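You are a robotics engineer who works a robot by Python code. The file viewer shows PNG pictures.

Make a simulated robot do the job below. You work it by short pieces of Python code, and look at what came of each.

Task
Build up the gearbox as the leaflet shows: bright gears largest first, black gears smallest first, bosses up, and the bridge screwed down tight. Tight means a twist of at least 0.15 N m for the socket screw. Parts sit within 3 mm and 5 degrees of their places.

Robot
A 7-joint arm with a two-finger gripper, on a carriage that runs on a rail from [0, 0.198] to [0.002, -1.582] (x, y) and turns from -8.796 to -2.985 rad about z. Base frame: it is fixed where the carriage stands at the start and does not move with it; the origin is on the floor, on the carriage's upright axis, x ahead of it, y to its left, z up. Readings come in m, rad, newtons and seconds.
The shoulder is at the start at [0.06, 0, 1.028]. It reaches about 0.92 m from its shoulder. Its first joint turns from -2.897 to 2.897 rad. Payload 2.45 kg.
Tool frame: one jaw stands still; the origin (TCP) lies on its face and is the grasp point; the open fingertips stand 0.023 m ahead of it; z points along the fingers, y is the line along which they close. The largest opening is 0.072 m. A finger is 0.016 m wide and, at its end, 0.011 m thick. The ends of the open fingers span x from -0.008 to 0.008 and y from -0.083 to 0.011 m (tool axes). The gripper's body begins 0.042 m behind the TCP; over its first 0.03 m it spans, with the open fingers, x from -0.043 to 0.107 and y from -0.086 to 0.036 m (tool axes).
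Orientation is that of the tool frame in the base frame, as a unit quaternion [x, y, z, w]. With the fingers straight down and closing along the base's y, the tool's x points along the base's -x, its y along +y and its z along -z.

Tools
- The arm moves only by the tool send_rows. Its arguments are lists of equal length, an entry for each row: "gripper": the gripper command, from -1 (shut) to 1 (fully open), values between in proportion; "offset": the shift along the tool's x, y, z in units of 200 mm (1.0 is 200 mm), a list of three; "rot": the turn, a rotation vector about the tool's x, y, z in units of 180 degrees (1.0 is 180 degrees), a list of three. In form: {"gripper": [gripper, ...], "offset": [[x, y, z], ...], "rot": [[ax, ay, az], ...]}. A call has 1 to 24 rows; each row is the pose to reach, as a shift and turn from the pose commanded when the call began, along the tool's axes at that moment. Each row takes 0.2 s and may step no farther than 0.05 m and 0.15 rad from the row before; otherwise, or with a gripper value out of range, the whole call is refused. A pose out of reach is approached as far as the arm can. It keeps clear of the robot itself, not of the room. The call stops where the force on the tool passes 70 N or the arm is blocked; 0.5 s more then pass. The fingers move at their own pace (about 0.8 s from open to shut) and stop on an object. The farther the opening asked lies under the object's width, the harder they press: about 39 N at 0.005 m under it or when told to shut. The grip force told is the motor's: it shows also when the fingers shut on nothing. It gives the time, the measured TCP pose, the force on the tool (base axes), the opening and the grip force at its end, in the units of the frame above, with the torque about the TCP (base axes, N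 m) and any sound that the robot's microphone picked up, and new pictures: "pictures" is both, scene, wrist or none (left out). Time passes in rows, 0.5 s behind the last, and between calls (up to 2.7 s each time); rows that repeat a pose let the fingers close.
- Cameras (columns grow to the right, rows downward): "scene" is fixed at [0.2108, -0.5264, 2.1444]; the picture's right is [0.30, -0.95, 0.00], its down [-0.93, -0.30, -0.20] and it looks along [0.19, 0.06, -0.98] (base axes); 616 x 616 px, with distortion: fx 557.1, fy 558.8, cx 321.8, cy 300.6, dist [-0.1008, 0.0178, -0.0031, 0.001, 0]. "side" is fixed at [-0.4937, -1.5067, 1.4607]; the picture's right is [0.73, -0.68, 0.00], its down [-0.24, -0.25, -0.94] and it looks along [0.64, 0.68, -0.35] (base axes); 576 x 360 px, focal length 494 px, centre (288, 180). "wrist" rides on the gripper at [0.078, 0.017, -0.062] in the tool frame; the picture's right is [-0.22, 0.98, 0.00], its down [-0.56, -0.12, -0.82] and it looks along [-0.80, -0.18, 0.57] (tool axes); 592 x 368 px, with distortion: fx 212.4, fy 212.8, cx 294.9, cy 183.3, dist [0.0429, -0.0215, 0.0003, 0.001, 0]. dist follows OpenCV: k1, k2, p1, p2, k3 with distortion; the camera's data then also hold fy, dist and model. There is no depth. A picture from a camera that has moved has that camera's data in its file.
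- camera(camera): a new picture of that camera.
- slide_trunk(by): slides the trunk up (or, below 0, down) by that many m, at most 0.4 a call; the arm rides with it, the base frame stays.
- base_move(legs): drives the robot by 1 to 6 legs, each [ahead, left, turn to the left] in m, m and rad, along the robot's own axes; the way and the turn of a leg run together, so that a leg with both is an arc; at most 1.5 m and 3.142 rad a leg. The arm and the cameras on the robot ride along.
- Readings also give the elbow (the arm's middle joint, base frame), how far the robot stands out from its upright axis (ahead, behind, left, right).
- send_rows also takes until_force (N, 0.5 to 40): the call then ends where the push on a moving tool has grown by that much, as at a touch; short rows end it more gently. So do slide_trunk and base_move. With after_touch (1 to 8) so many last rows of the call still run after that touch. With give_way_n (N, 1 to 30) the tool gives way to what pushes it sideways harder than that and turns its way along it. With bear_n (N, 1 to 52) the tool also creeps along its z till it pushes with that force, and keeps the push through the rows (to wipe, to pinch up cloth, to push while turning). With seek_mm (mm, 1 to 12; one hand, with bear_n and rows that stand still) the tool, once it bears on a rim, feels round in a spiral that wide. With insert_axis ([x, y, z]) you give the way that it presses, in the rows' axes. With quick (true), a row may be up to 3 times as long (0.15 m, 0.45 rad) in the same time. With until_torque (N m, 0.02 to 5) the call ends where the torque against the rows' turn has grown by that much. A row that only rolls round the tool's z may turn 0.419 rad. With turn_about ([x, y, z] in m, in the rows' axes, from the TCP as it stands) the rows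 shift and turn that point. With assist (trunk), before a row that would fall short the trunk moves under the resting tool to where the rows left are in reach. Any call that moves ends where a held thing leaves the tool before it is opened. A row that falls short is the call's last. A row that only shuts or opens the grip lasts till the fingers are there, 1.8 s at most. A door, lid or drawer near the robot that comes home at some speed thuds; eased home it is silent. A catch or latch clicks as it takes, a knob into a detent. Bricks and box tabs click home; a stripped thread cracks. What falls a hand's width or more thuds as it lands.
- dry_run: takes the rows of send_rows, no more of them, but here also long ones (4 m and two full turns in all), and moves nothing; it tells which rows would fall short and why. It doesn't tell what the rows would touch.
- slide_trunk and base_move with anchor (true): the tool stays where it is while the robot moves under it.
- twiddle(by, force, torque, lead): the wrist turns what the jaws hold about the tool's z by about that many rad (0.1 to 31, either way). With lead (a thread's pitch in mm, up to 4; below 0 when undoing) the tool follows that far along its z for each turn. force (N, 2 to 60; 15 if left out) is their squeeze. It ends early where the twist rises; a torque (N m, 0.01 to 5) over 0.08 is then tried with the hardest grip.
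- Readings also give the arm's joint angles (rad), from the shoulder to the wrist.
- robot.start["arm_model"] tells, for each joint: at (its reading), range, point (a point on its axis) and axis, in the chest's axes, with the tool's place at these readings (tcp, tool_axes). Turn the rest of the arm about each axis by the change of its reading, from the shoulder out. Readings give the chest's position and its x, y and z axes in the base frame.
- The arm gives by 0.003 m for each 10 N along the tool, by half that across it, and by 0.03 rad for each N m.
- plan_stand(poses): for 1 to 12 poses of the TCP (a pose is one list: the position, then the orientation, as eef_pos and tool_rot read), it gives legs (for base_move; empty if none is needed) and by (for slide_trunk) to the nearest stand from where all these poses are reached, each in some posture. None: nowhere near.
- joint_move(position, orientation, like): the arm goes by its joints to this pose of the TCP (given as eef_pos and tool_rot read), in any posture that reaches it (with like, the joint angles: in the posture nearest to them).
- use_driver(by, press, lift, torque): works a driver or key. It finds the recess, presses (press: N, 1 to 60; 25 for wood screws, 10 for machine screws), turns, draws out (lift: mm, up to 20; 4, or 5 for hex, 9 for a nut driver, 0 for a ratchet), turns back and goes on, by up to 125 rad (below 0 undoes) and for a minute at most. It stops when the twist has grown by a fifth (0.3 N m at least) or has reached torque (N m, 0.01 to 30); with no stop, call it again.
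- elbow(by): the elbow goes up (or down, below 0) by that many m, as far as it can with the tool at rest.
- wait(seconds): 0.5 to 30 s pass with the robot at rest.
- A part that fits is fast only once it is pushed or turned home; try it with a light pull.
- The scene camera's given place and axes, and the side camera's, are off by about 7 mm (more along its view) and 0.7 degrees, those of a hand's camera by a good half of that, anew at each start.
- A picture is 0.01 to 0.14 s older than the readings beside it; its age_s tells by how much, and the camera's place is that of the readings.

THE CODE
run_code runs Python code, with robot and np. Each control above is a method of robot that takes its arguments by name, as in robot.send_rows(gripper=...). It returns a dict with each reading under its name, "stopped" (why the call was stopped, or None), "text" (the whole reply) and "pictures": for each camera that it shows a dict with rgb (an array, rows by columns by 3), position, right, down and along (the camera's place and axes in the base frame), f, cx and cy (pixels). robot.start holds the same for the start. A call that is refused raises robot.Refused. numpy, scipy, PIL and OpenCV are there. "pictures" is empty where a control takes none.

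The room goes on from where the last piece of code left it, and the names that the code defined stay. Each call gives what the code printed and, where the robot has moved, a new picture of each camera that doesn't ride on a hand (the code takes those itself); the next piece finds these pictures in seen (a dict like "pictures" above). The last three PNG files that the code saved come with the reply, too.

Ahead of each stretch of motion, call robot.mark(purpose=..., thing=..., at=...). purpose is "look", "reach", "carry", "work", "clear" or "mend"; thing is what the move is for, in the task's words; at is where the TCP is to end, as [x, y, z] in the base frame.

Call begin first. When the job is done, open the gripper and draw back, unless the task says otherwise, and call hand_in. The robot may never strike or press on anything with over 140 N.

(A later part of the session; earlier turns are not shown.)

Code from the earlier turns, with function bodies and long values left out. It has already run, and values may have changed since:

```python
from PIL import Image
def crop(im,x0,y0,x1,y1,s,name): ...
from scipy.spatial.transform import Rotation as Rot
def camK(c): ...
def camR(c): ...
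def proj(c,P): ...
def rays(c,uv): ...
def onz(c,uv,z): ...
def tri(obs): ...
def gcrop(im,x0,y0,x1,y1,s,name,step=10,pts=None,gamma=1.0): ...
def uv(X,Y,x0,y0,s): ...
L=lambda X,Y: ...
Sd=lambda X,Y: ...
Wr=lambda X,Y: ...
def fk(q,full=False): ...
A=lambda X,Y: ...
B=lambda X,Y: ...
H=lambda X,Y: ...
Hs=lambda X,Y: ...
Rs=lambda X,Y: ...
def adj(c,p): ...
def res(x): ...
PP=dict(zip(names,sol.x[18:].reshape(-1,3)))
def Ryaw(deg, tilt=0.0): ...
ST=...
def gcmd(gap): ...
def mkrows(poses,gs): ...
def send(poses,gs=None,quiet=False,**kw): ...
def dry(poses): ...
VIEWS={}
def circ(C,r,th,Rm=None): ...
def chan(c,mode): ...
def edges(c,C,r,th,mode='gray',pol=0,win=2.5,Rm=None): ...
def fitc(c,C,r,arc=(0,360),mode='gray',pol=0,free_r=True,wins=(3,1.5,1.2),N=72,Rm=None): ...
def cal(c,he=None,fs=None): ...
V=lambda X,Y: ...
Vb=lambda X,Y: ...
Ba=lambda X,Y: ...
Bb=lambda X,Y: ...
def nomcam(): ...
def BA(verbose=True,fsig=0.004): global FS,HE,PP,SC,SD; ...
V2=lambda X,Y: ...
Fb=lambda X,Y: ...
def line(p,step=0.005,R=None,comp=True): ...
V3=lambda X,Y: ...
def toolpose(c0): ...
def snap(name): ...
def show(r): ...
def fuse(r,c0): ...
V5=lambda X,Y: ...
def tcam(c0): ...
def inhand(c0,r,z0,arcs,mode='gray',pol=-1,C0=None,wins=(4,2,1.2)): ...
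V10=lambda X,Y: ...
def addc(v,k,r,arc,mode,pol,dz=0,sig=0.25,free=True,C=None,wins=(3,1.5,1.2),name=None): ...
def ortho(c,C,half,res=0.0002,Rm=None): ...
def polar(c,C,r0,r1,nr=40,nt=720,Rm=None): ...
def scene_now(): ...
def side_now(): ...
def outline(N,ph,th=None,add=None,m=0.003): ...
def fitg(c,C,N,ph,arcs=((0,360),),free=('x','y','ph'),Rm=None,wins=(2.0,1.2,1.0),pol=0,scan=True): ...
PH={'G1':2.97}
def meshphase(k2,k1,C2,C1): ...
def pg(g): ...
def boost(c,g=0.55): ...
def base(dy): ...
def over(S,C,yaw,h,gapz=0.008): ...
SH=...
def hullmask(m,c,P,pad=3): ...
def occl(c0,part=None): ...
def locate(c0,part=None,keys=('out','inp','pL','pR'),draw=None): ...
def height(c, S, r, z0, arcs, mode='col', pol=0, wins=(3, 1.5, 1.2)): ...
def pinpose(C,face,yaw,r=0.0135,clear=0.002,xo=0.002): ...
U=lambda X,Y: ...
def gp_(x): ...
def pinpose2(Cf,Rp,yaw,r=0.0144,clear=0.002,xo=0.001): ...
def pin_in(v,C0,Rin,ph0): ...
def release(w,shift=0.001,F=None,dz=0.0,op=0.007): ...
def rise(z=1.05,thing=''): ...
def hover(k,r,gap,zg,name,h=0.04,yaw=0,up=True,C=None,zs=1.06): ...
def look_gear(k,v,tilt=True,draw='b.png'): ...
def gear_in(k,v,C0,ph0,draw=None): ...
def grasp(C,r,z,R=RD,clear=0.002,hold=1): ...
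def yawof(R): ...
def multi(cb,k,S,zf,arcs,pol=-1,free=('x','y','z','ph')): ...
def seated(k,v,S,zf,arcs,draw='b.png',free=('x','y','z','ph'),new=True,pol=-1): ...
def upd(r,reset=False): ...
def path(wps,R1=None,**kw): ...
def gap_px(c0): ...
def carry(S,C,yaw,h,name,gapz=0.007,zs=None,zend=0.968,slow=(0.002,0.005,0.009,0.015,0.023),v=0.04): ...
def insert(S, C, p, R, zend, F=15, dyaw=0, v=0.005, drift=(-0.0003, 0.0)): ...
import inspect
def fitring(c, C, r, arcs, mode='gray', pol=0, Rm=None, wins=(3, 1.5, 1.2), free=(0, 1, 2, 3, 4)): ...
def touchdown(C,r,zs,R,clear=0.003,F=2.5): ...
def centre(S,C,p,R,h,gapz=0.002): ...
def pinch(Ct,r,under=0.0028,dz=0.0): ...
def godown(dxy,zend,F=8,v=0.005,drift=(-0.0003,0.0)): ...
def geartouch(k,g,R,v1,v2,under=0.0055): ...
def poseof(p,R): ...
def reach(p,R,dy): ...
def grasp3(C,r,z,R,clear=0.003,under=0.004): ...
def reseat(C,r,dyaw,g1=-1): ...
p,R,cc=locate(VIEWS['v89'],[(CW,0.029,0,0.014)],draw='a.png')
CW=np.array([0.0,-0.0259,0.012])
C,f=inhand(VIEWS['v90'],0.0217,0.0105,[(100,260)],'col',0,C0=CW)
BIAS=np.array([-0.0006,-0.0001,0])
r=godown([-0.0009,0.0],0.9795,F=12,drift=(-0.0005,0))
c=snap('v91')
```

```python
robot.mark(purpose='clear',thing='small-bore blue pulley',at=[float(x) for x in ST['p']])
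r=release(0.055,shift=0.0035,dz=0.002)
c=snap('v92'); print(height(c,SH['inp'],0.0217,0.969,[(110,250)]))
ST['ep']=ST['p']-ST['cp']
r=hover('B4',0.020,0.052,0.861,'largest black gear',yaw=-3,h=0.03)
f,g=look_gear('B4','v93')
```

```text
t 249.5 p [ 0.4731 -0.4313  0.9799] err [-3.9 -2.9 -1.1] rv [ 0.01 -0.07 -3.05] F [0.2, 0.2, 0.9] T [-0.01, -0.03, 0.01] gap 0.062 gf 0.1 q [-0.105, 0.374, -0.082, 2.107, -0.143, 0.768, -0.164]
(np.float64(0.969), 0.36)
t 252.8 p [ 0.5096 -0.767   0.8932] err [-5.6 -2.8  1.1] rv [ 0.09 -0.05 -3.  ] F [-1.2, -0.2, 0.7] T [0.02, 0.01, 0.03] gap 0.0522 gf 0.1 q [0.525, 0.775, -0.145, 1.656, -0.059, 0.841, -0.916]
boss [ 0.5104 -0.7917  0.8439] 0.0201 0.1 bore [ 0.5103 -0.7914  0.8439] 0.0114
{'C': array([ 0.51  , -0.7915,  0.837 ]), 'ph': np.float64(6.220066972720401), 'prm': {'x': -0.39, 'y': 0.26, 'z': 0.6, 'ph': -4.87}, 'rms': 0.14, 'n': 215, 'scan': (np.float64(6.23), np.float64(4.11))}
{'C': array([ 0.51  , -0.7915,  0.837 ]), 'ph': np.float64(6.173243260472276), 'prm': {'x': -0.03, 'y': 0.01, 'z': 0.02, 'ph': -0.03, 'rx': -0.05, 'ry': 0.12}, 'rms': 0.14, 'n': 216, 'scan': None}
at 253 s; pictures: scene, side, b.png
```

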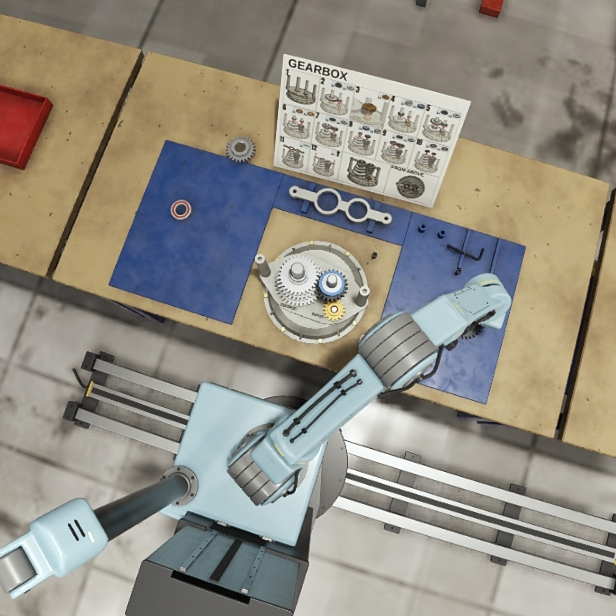

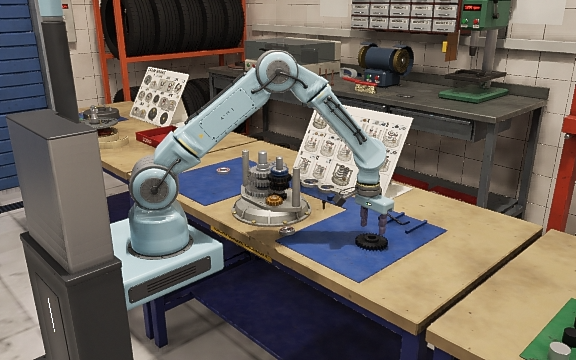

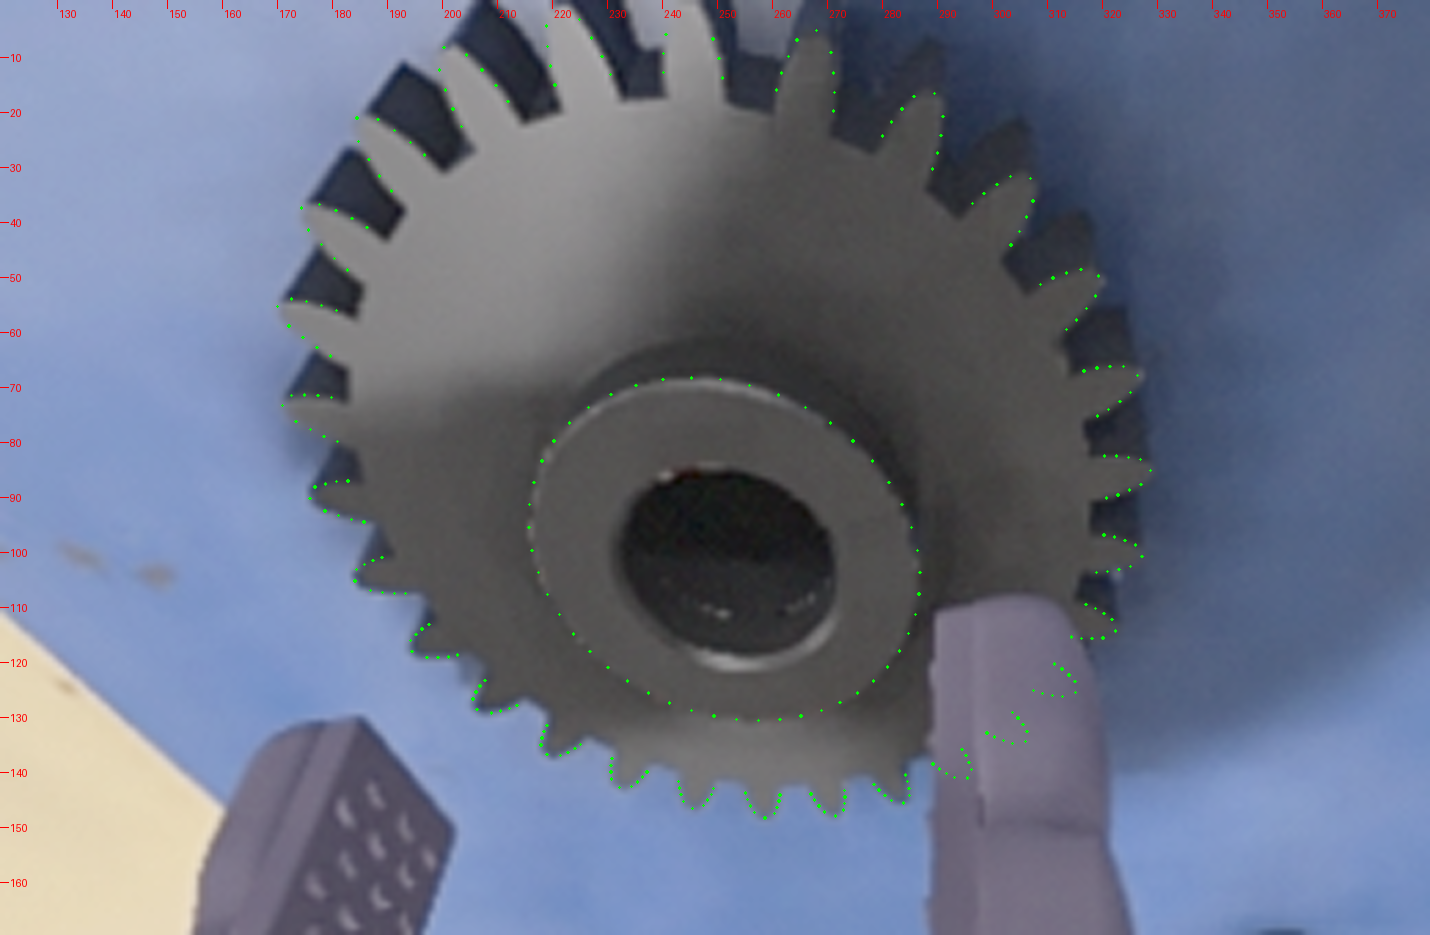

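```python
gi=geartouch('B4',g,Ryaw(-3),'v94','v95',under=0.008)
```

```text
t 255.2 p [ 0.5123 -0.7692  0.8609] err [-5.6 -2.8  1.1] rv [ 0.01  0.11 -3.  ] F [-0.2, 0.4, 0.7] T [-0.01, -0.01, -0.05] gap 0.0522 gf 0.0 q [0.527, 0.836, -0.14, 1.648, -0.042, 0.782, -0.899]
   > stopped in row 10: the force on the tool changed by as much as was asked; the commanded pose now lies on the row's line, as far along as the tool got
{'C': array([ 0.0007, -0.0226,  0.0244]), 'ph': np.float64(-3.7160287841040542), 'prm': {'x': 0.4, 'y': -0.25, 'z': -0.46, 'ph': -0.06}, 'rms': 0.15, 'n': 172, 'scan': None}
  boss far arc [ 0.0001 -0.023   0.0244] 0.18
t 256.6 p [ 0.5106 -0.7712  0.8609] err [-6.5 -2.2  1.1] rv [-0.01  0.22 -3.03] F [0.06, -0.33, -0.05] T [0.15, -0.02, -0.04] gap 0.0384 gf 38.3 q [0.532, 0.838, -0.14, 1.646, -0.044, 0.784, -0.902]
{'C': array([-0.0006, -0.0197,  0.0247]), 'ph': np.float64(-3.5370263221481184), 'prm': {'x': 0.6, 'y': 0.26, 'z': -0.27, 'ph': 0.13}, 'rms': 0.13, 'n': 168, 'scan': None}
  boss far arc [-0.0011 -0.0199  0.0247] 0.2
at 257 s; pictures: scene, side, a.png, b.png
```

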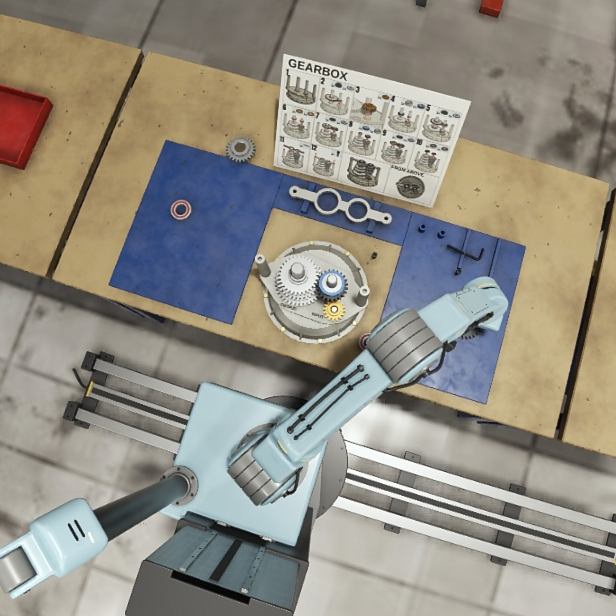

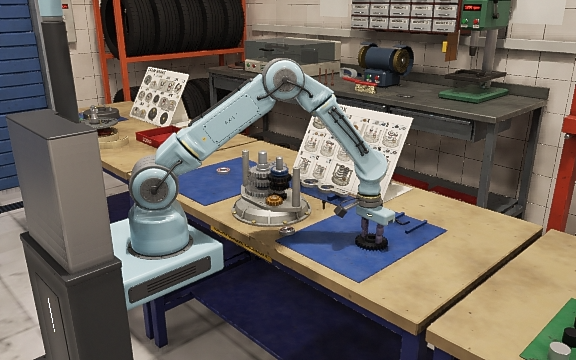

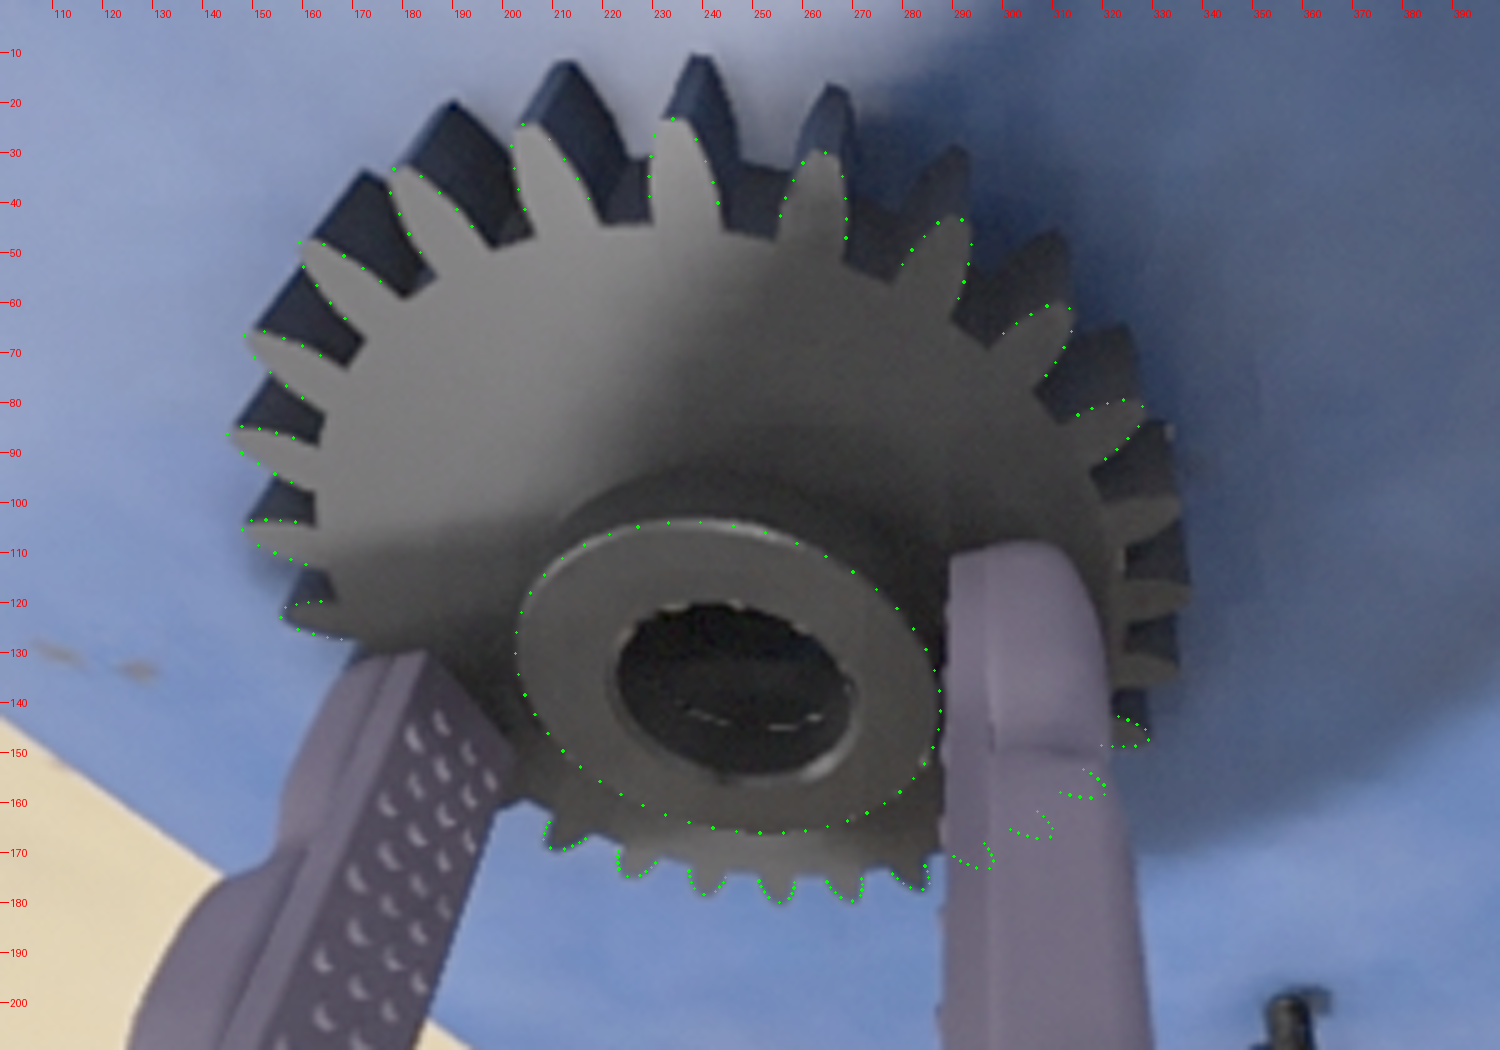

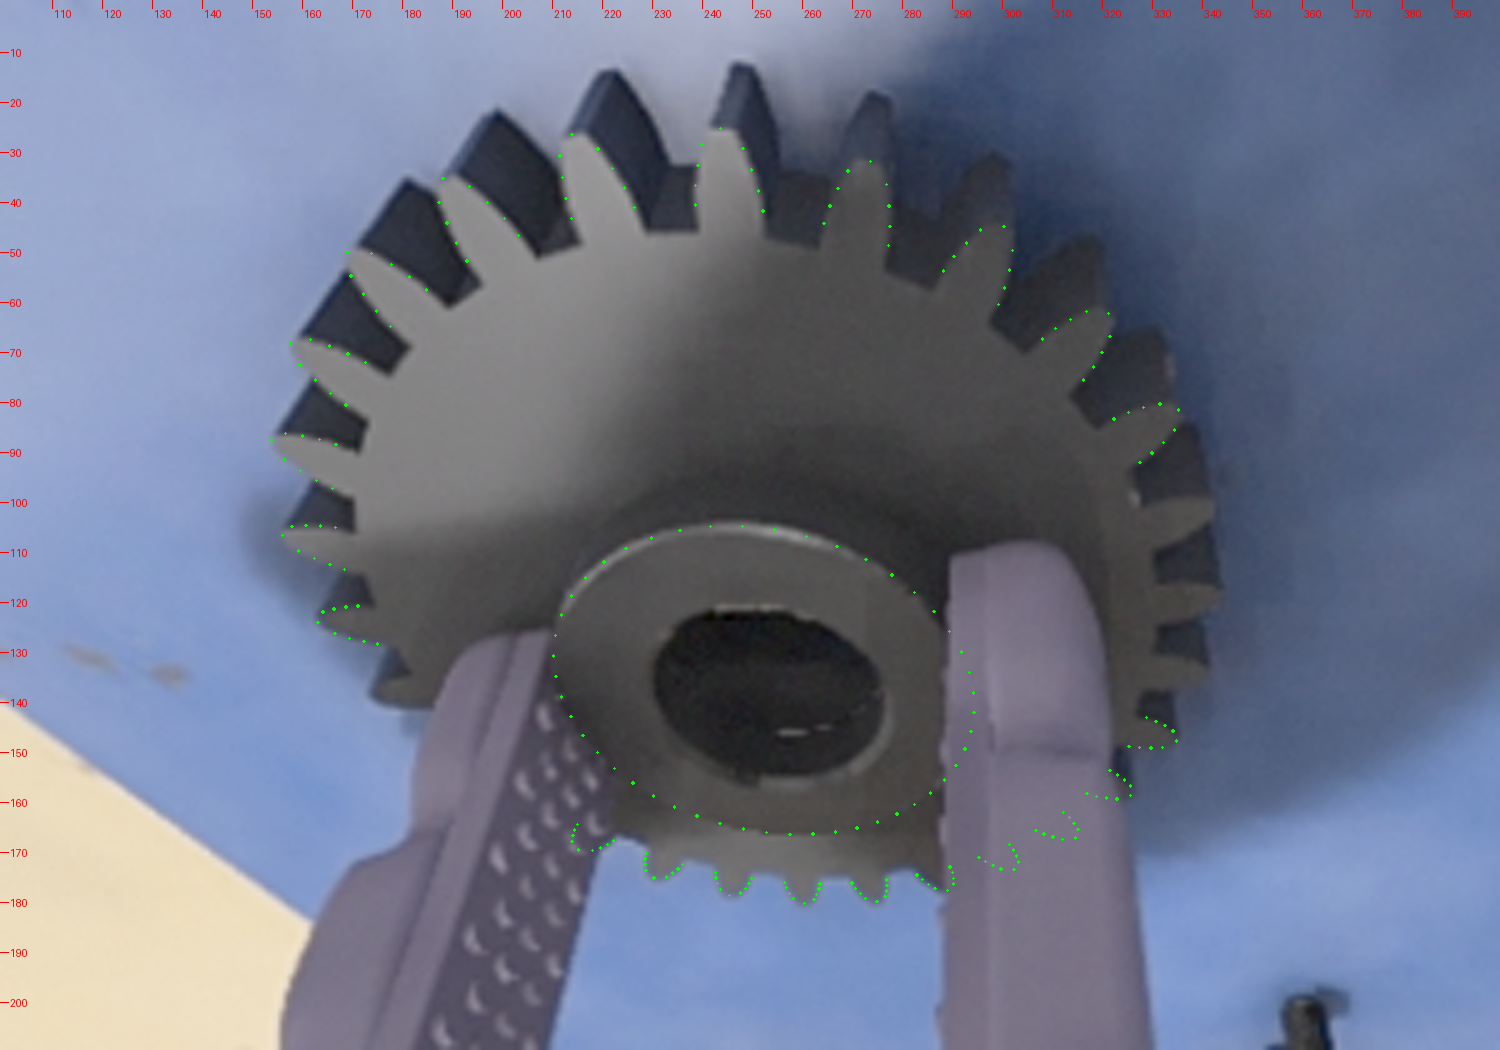

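```python
CG=gi['C'].copy(); ph=gi['ph']
ST['ep']=np.array([-0.0056,-0.0028,0.0])
r=carry(SH['inp']+BIAS,CG,-3,0.013,'largest black gear',gapz=0.006,zend=1.006,v=0.04); assert not r['stopped']
c=snap('v96'); gi=gear_in('B4','v96',CG,ph)
p,R,cc=locate(VIEWS['v96'],[(CG,0.046,0,0.013),(CG,0.021,0,-0.008)],draw='a.png'); print(p+R@CG-SH['inp'],yawof(R))
```

```text
21 rows
t 261.4 p [ 0.4706 -0.4408  1.0499] err [-6.3 -1.3 -0.3] rv [-0.04  0.11 -2.99] F [-0.4, 0.6, -5.6] T [0.11, 0.0, -0.01] gap 0.0384 gf 37.9 q [-0.075, 0.255, -0.068, 2.023, -0.25, 1.016, -0.223]
{'C': array([-0.0007, -0.0198,  0.0249]), 'ph': np.float64(-3.5321070742815577), 'prm': {'x': 0.08, 'y': -0.07, 'z': -0.15, 'ph': 0.0}, 'rms': 0.14, 'n': 154, 'scan': None}
  boss far arc [-0.0012 -0.0202  0.0249] 0.13
locate: shift mm [-0.64 -0.18  0.08] rot [ 0.02  0.04 -0.01] [('out', 70), ('out', 33), ('pL', 37), ('pR', 34)] med px 0.14
[-0.0021  0.0012  0.0187] -2.9997382763429346
at 261 s; pictures: scene, side, a.png
```

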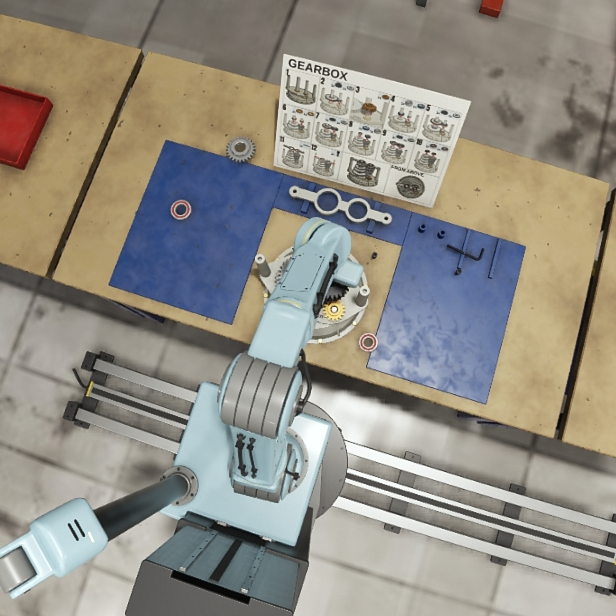

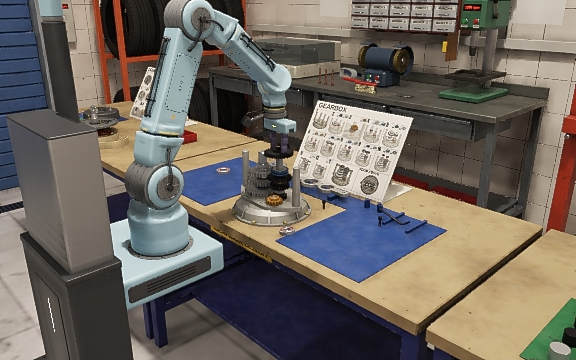

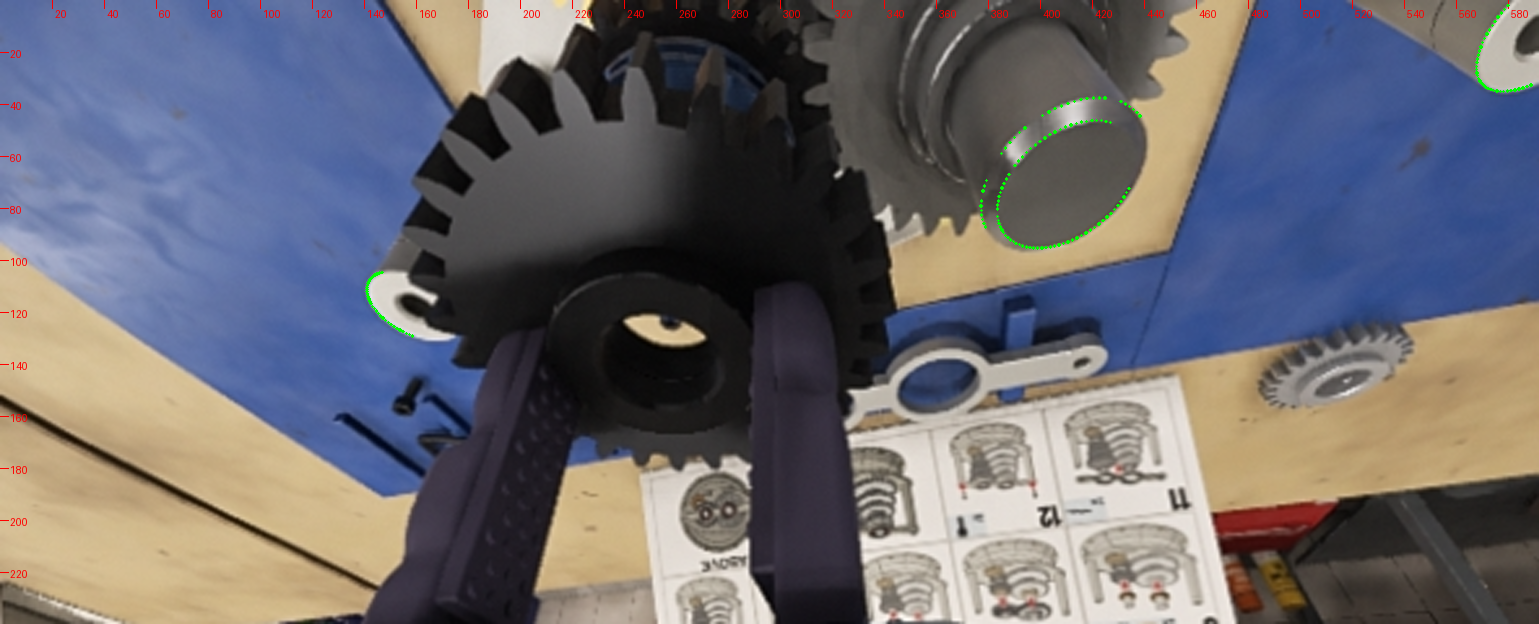

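```python
BIAS=np.array([-0.0004,-0.0002,0]); CG=(CG+gi['C'])/2; ST['ep']=p-ST['cp']
r=insert(SH['inp'],CG,p,R,1.0052,F=15,drift=(-0.0005,0))
c=snap('v97'); gi=gear_in('B4','v97',CG,ph,'b.png'); print('face z',(ST['p']+ST['R']@gi['C']))
```

```text
correction [ 1.6124 -1.3438]
t 263.8 p [ 0.4716 -0.4419  1.0068] err [-6.7 -1.1  1.3] rv [-0.02  0.17 -3.05] F [-2.9, 5.9, -1.4] T [0.17, 0.0, -0.06] gap 0.0384 gf 38.3 q [-0.065, 0.326, -0.065, 2.079, -0.194, 0.864, -0.192]
{'C': array([-0.0007, -0.0198,  0.0246]), 'ph': np.float64(-3.1646293535912173), 'prm': {'x': 0.11, 'y': -0.04, 'z': 0.18, 'ph': 0.27}, 'rms': 0.24, 'n': 148, 'scan': None}
  boss far arc [-0.0009 -0.0206  0.0246] 0.19
face z [ 0.4712 -0.4617  0.9822]
at 264 s; pictures: scene, side, b.png
```

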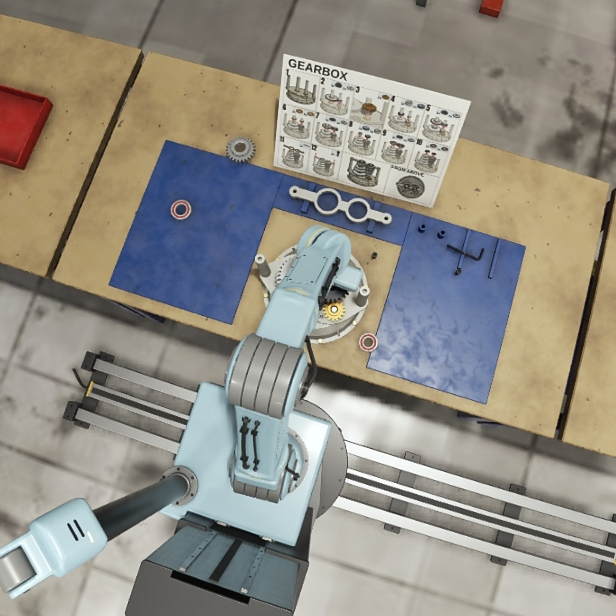

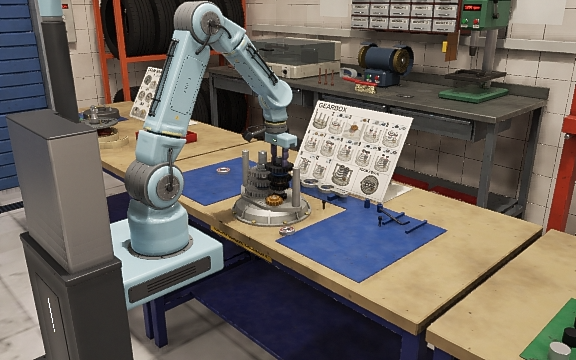

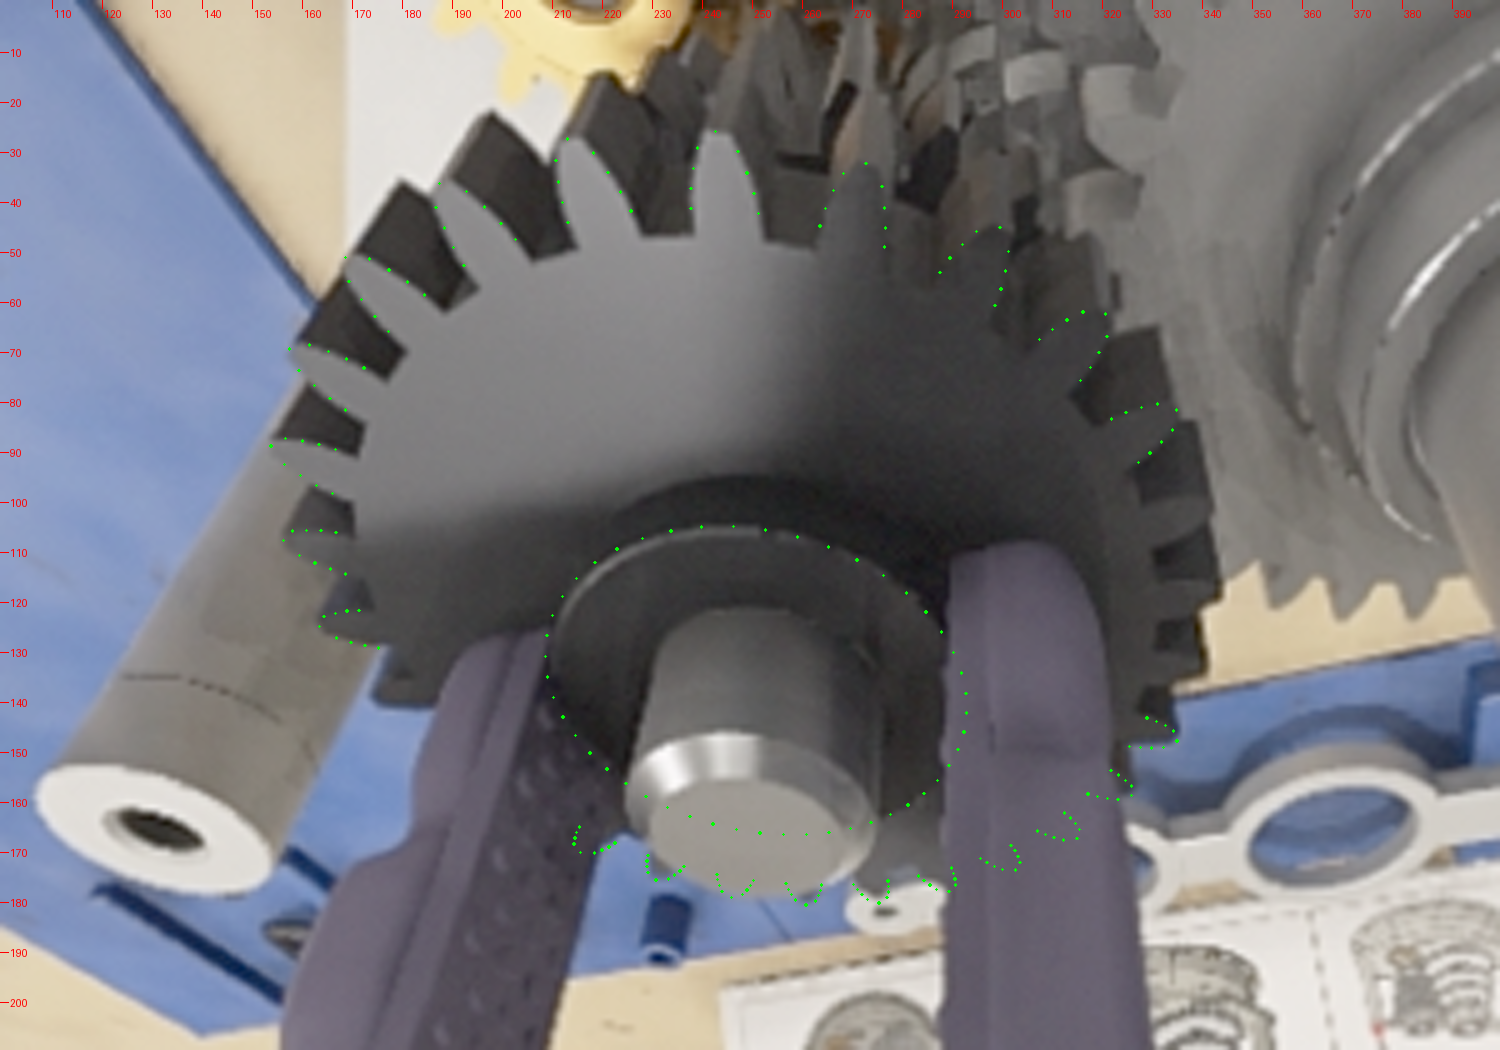

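```python
robot.mark(purpose='clear',thing='largest black gear',at=[float(x) for x in ST['p']])
r=release(0.040,shift=0.0016,dz=0.0008)
g=seated('B4','v98',SH['inp'],0.982,[(100,290)],pol=0,draw='a.png'); PH['B4']=g['ph']
print(meshphase('G4','B4',SH['out'],SH['inp']))
sc=scene_now()
print('leaflet foot',onz(sc,[274,165.5],0.823),onz(sc,[432.5,207.5],0.823))
for dy in (0.27,0.31):
    for yw in (0,25):
        R=Ryaw(yw); print(dy,yw,'G4',reach(np.array([0.772,-0.124,0.858])+R[:,1]*0.026,R,dy))
Image.fromarray(ortho(sc,PP['G4'],0.14,0.0003)).save('b.png')
```

```text
t 265.0 p [ 0.4711 -0.4411  1.006 ] err [-6.7 -2.9 -0.3] rv [-0.03  0.15 -3.09] F [1.0, -1.0, -0.4] T [-0.03, -0.01, 0.0] gap 0.0474 gf 0.1 q [-0.07, 0.325, -0.065, 2.08, -0.195, 0.862, -0.185]
{'C': array([ 0.4704, -0.4618,  0.9809]), 'ph': np.float64(6.408429770479556), 'prm': {'x': 0.01, 'y': 0.0, 'z': -0.01, 'ph': 0.01}, 'rms': 0.14, 'n': 115, 'scan': None}
0.023498601107178274
leaflet foot [[ 0.754  -0.2209  0.823 ]] [[ 0.7665 -0.6405  0.823 ]]
0.27 0 G4 every row is in reach
0.27 25 G4 every row is in reach
0.31 0 G4 every row is in reach
0.31 25 G4 every row is in reach
at 265 s; pictures: scene, side, a.png, b.png
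```

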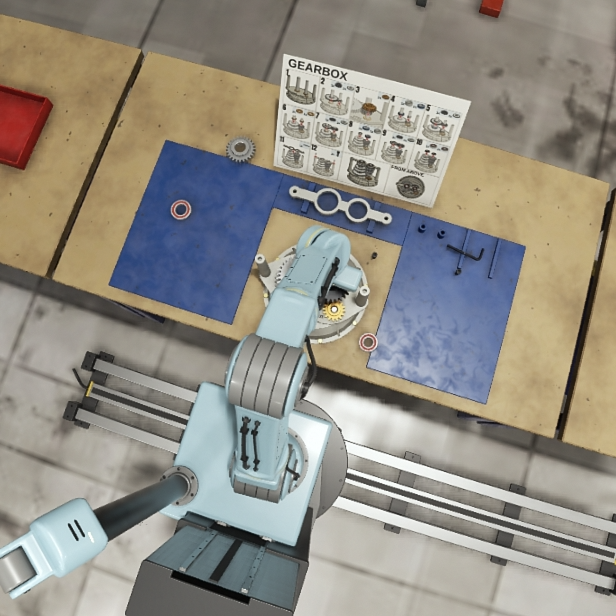

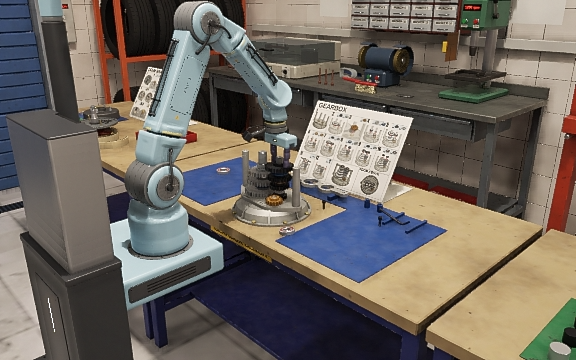

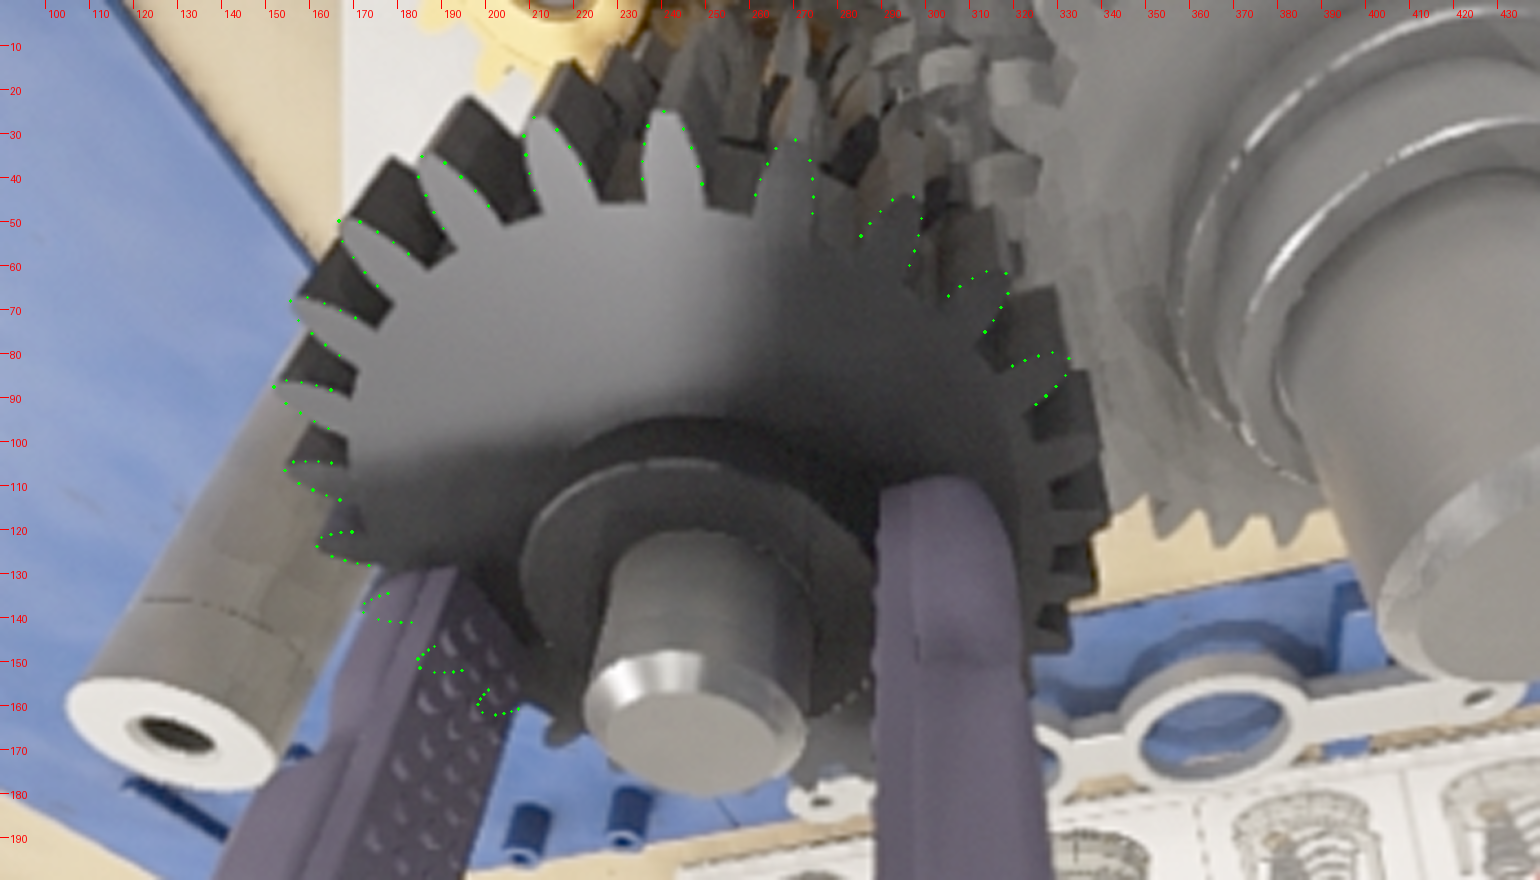

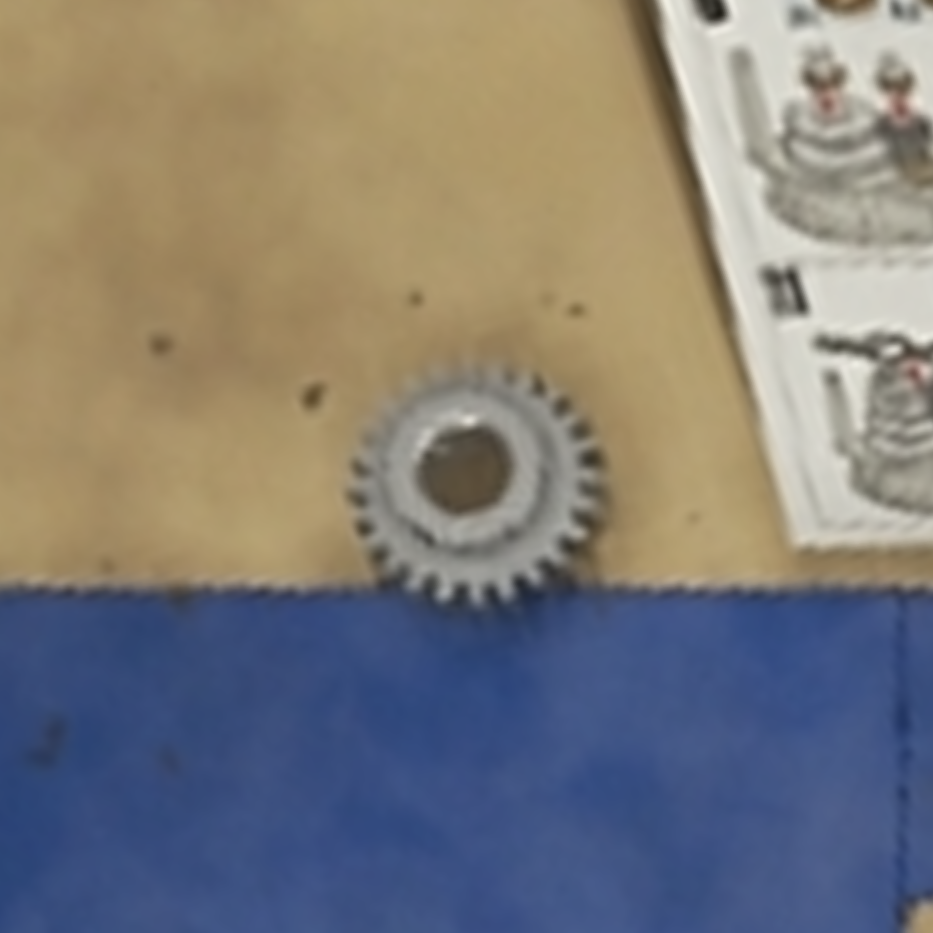

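```python
rise(1.05,'largest black gear')
PP['G4']=np.array([0.772,-0.124,0.8415])
robot.mark(purpose='reach',thing='smallest bright gear',at=[0.772,-0.101,0.859])
base(0.31)
ST['ep']=ST['p']-ST['cp']+np.array([0.003,0,0.001])
r=hover('G4',0.0228,0.058,0.859,'smallest bright gear',yaw=0,h=0.03)
f,g=look_gear('G4','v99')
```

```text
t 265.9 p [ 0.471  -0.4405  1.0516] err [-7.  -1.3  1.7] rv [-0.04  0.12 -3.09] F [0.0, 0.4, 0.0] T [-0.01, 0.0, 0.01] gap 0.0474 gf 0.1 q [-0.073, 0.253, -0.068, 2.019, -0.251, 1.018, -0.223]
t 268.2 p [ 0.471  -0.1315  1.0503] err [-6.9 -1.7  0.6] rv [-0.06  0.19 -3.11] F [0.3, -0.3, -0.5] T [0.06, 0.03, -0.02] gap 0.0474 gf 0.0 q [-0.073, 0.257, -0.066, 2.018, -0.251, 1.018, -0.223]
[0.0004, -0.1388, 1.0302] [1.0, -0.0009, 0.0]
t 270.9 p [ 0.769  -0.1014  0.8895] err [-6.9 -5.9  2.2] rv [ 0.13 -0.02  0.07] F [0.1, -0.3, 0.4] T [-0.02, -0.04, -0.02] gap 0.0585 gf 0.1 q [-0.066, 1.194, -0.045, 0.719, -0.37, 1.457, -0.391]
boss [ 0.7691 -0.1246  0.8415] 0.0225 0.25 bore [ 0.7699 -0.1246  0.8415] 0.015
{'C': array([ 0.7688, -0.1246,  0.8352]), 'ph': np.float64(2.616417483718539), 'prm': {'x': -0.33, 'y': -0.05, 'z': 1.15, 'ph': 1.64}, 'rms': 0.34, 'n': 121, 'scan': (np.float64(5.73), np.float64(3.94))}
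{'C': array([ 0.7681, -0.1238,  0.8346]), 'ph': np.float64(2.8744221276936344), 'prm': {'x': -0.72, 'y': 0.83, 'z': -0.59, 'ph': 0.16, 'rx': -0.12, 'ry': 2.82}, 'rms': 0.13, 'n': 198, 'scan': None}
at 271 s; pictures: scene, side, b.png
```

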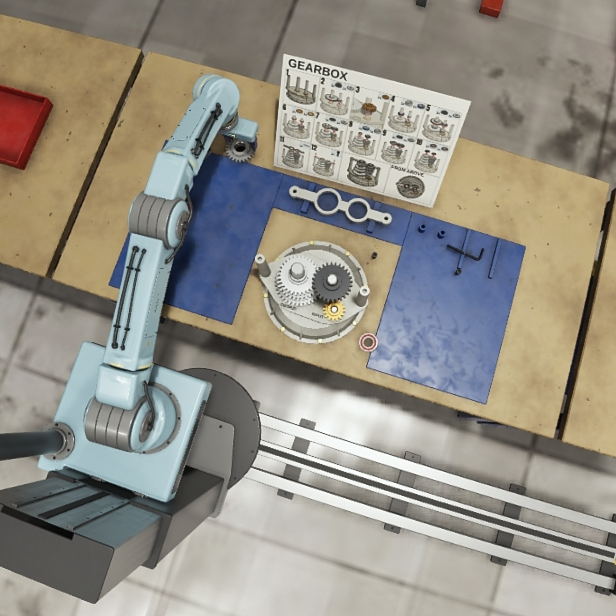

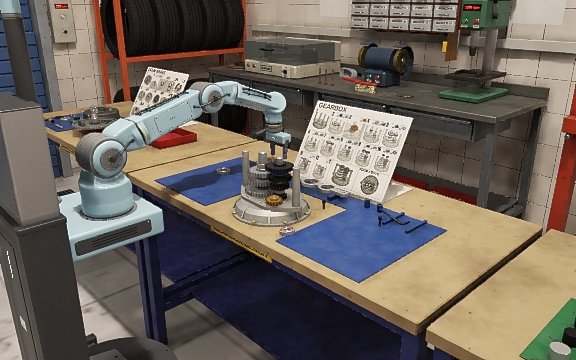

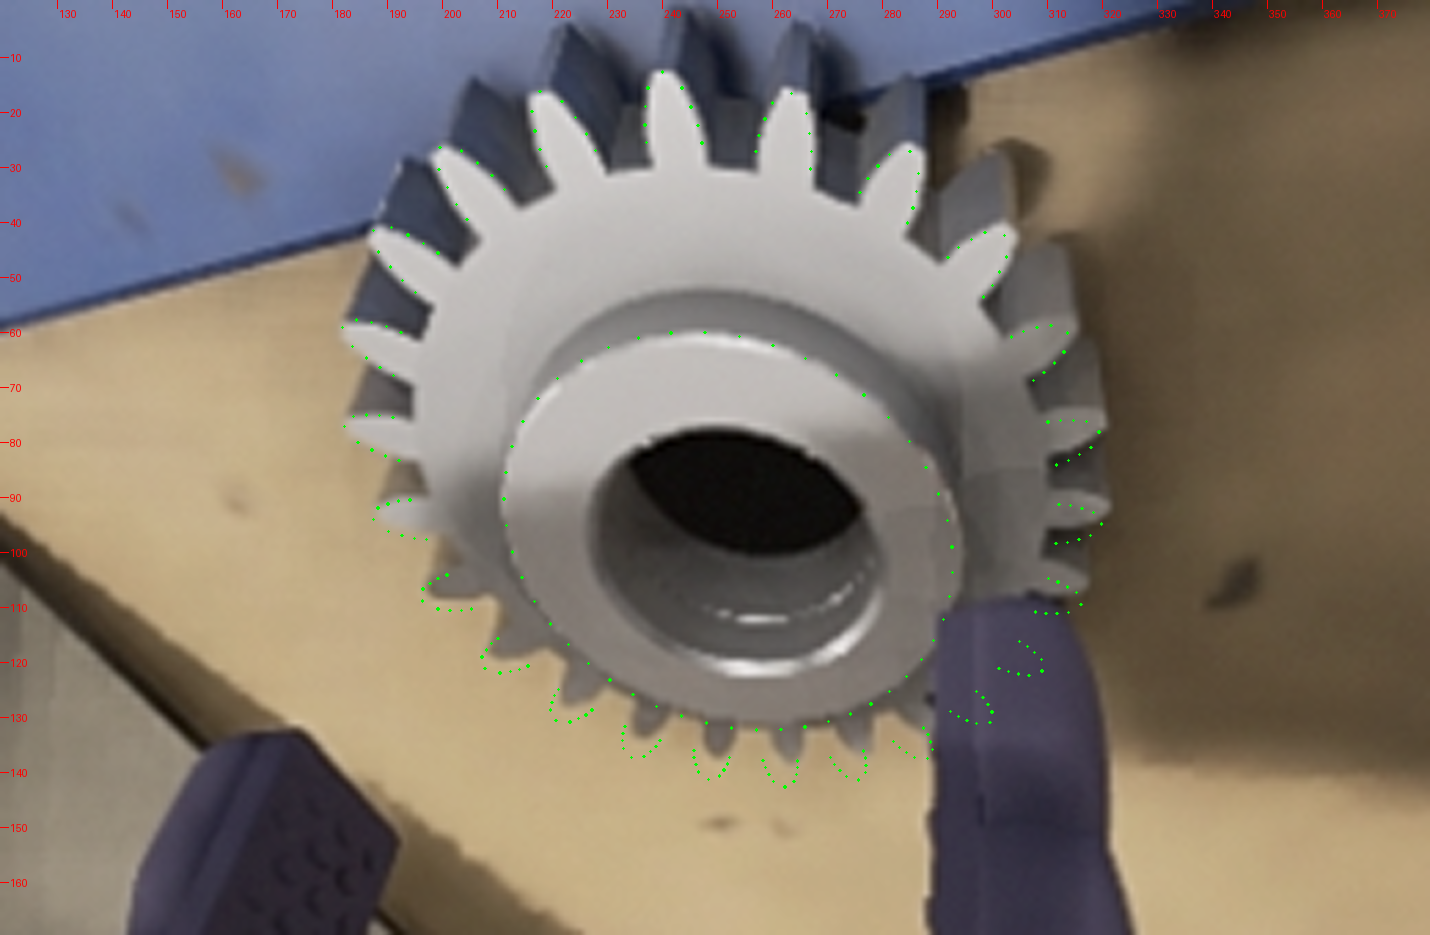

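```python
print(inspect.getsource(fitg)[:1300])
cb=boost(cal(VIEWS['v99']),0.8)
for a in (2.0,3.0,4.0):
    M=Rot.from_euler('y',a,degrees=True).as_matrix()
    gg=fitg(cb,[0.7681,-0.1238,0.8346],24,np.radians(2.87),[(0,360)],free=('x','y','z','ph','rx','ry'),pol=0,wins=(2,1.5,1),scan=False,Rm=M); print(a); pg(gg)
```

```text
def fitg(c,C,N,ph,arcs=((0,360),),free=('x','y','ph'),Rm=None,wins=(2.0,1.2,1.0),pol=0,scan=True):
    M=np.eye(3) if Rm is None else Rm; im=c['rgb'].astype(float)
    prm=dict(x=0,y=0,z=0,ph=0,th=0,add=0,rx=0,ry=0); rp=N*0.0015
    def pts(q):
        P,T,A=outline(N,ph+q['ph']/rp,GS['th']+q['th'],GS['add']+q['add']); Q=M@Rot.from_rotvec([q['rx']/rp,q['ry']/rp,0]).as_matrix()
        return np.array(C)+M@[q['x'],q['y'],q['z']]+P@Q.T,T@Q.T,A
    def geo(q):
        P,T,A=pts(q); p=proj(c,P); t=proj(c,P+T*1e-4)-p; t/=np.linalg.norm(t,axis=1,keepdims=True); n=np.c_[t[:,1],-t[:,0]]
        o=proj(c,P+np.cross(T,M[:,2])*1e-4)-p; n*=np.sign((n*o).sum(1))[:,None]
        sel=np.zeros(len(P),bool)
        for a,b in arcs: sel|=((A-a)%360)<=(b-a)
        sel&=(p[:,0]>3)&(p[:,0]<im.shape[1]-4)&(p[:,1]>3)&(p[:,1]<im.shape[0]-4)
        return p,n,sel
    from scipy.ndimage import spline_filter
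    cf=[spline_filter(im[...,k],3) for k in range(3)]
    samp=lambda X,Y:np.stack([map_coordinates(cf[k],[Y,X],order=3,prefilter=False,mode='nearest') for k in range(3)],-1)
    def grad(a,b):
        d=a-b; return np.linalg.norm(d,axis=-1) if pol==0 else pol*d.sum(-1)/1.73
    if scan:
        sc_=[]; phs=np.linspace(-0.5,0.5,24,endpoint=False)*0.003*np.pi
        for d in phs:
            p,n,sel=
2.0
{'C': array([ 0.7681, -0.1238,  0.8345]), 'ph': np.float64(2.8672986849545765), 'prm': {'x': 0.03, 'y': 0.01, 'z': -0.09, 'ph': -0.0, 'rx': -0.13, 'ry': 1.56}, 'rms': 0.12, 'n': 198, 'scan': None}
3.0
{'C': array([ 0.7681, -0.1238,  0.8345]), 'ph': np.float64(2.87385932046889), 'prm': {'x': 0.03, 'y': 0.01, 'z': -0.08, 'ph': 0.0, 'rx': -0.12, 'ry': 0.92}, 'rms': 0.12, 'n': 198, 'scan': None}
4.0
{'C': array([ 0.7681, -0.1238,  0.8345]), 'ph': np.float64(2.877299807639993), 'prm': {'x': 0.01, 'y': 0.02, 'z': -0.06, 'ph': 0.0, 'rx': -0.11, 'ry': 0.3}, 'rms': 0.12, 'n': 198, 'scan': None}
at 271 s; pictures: none, as the robot has not moved
```

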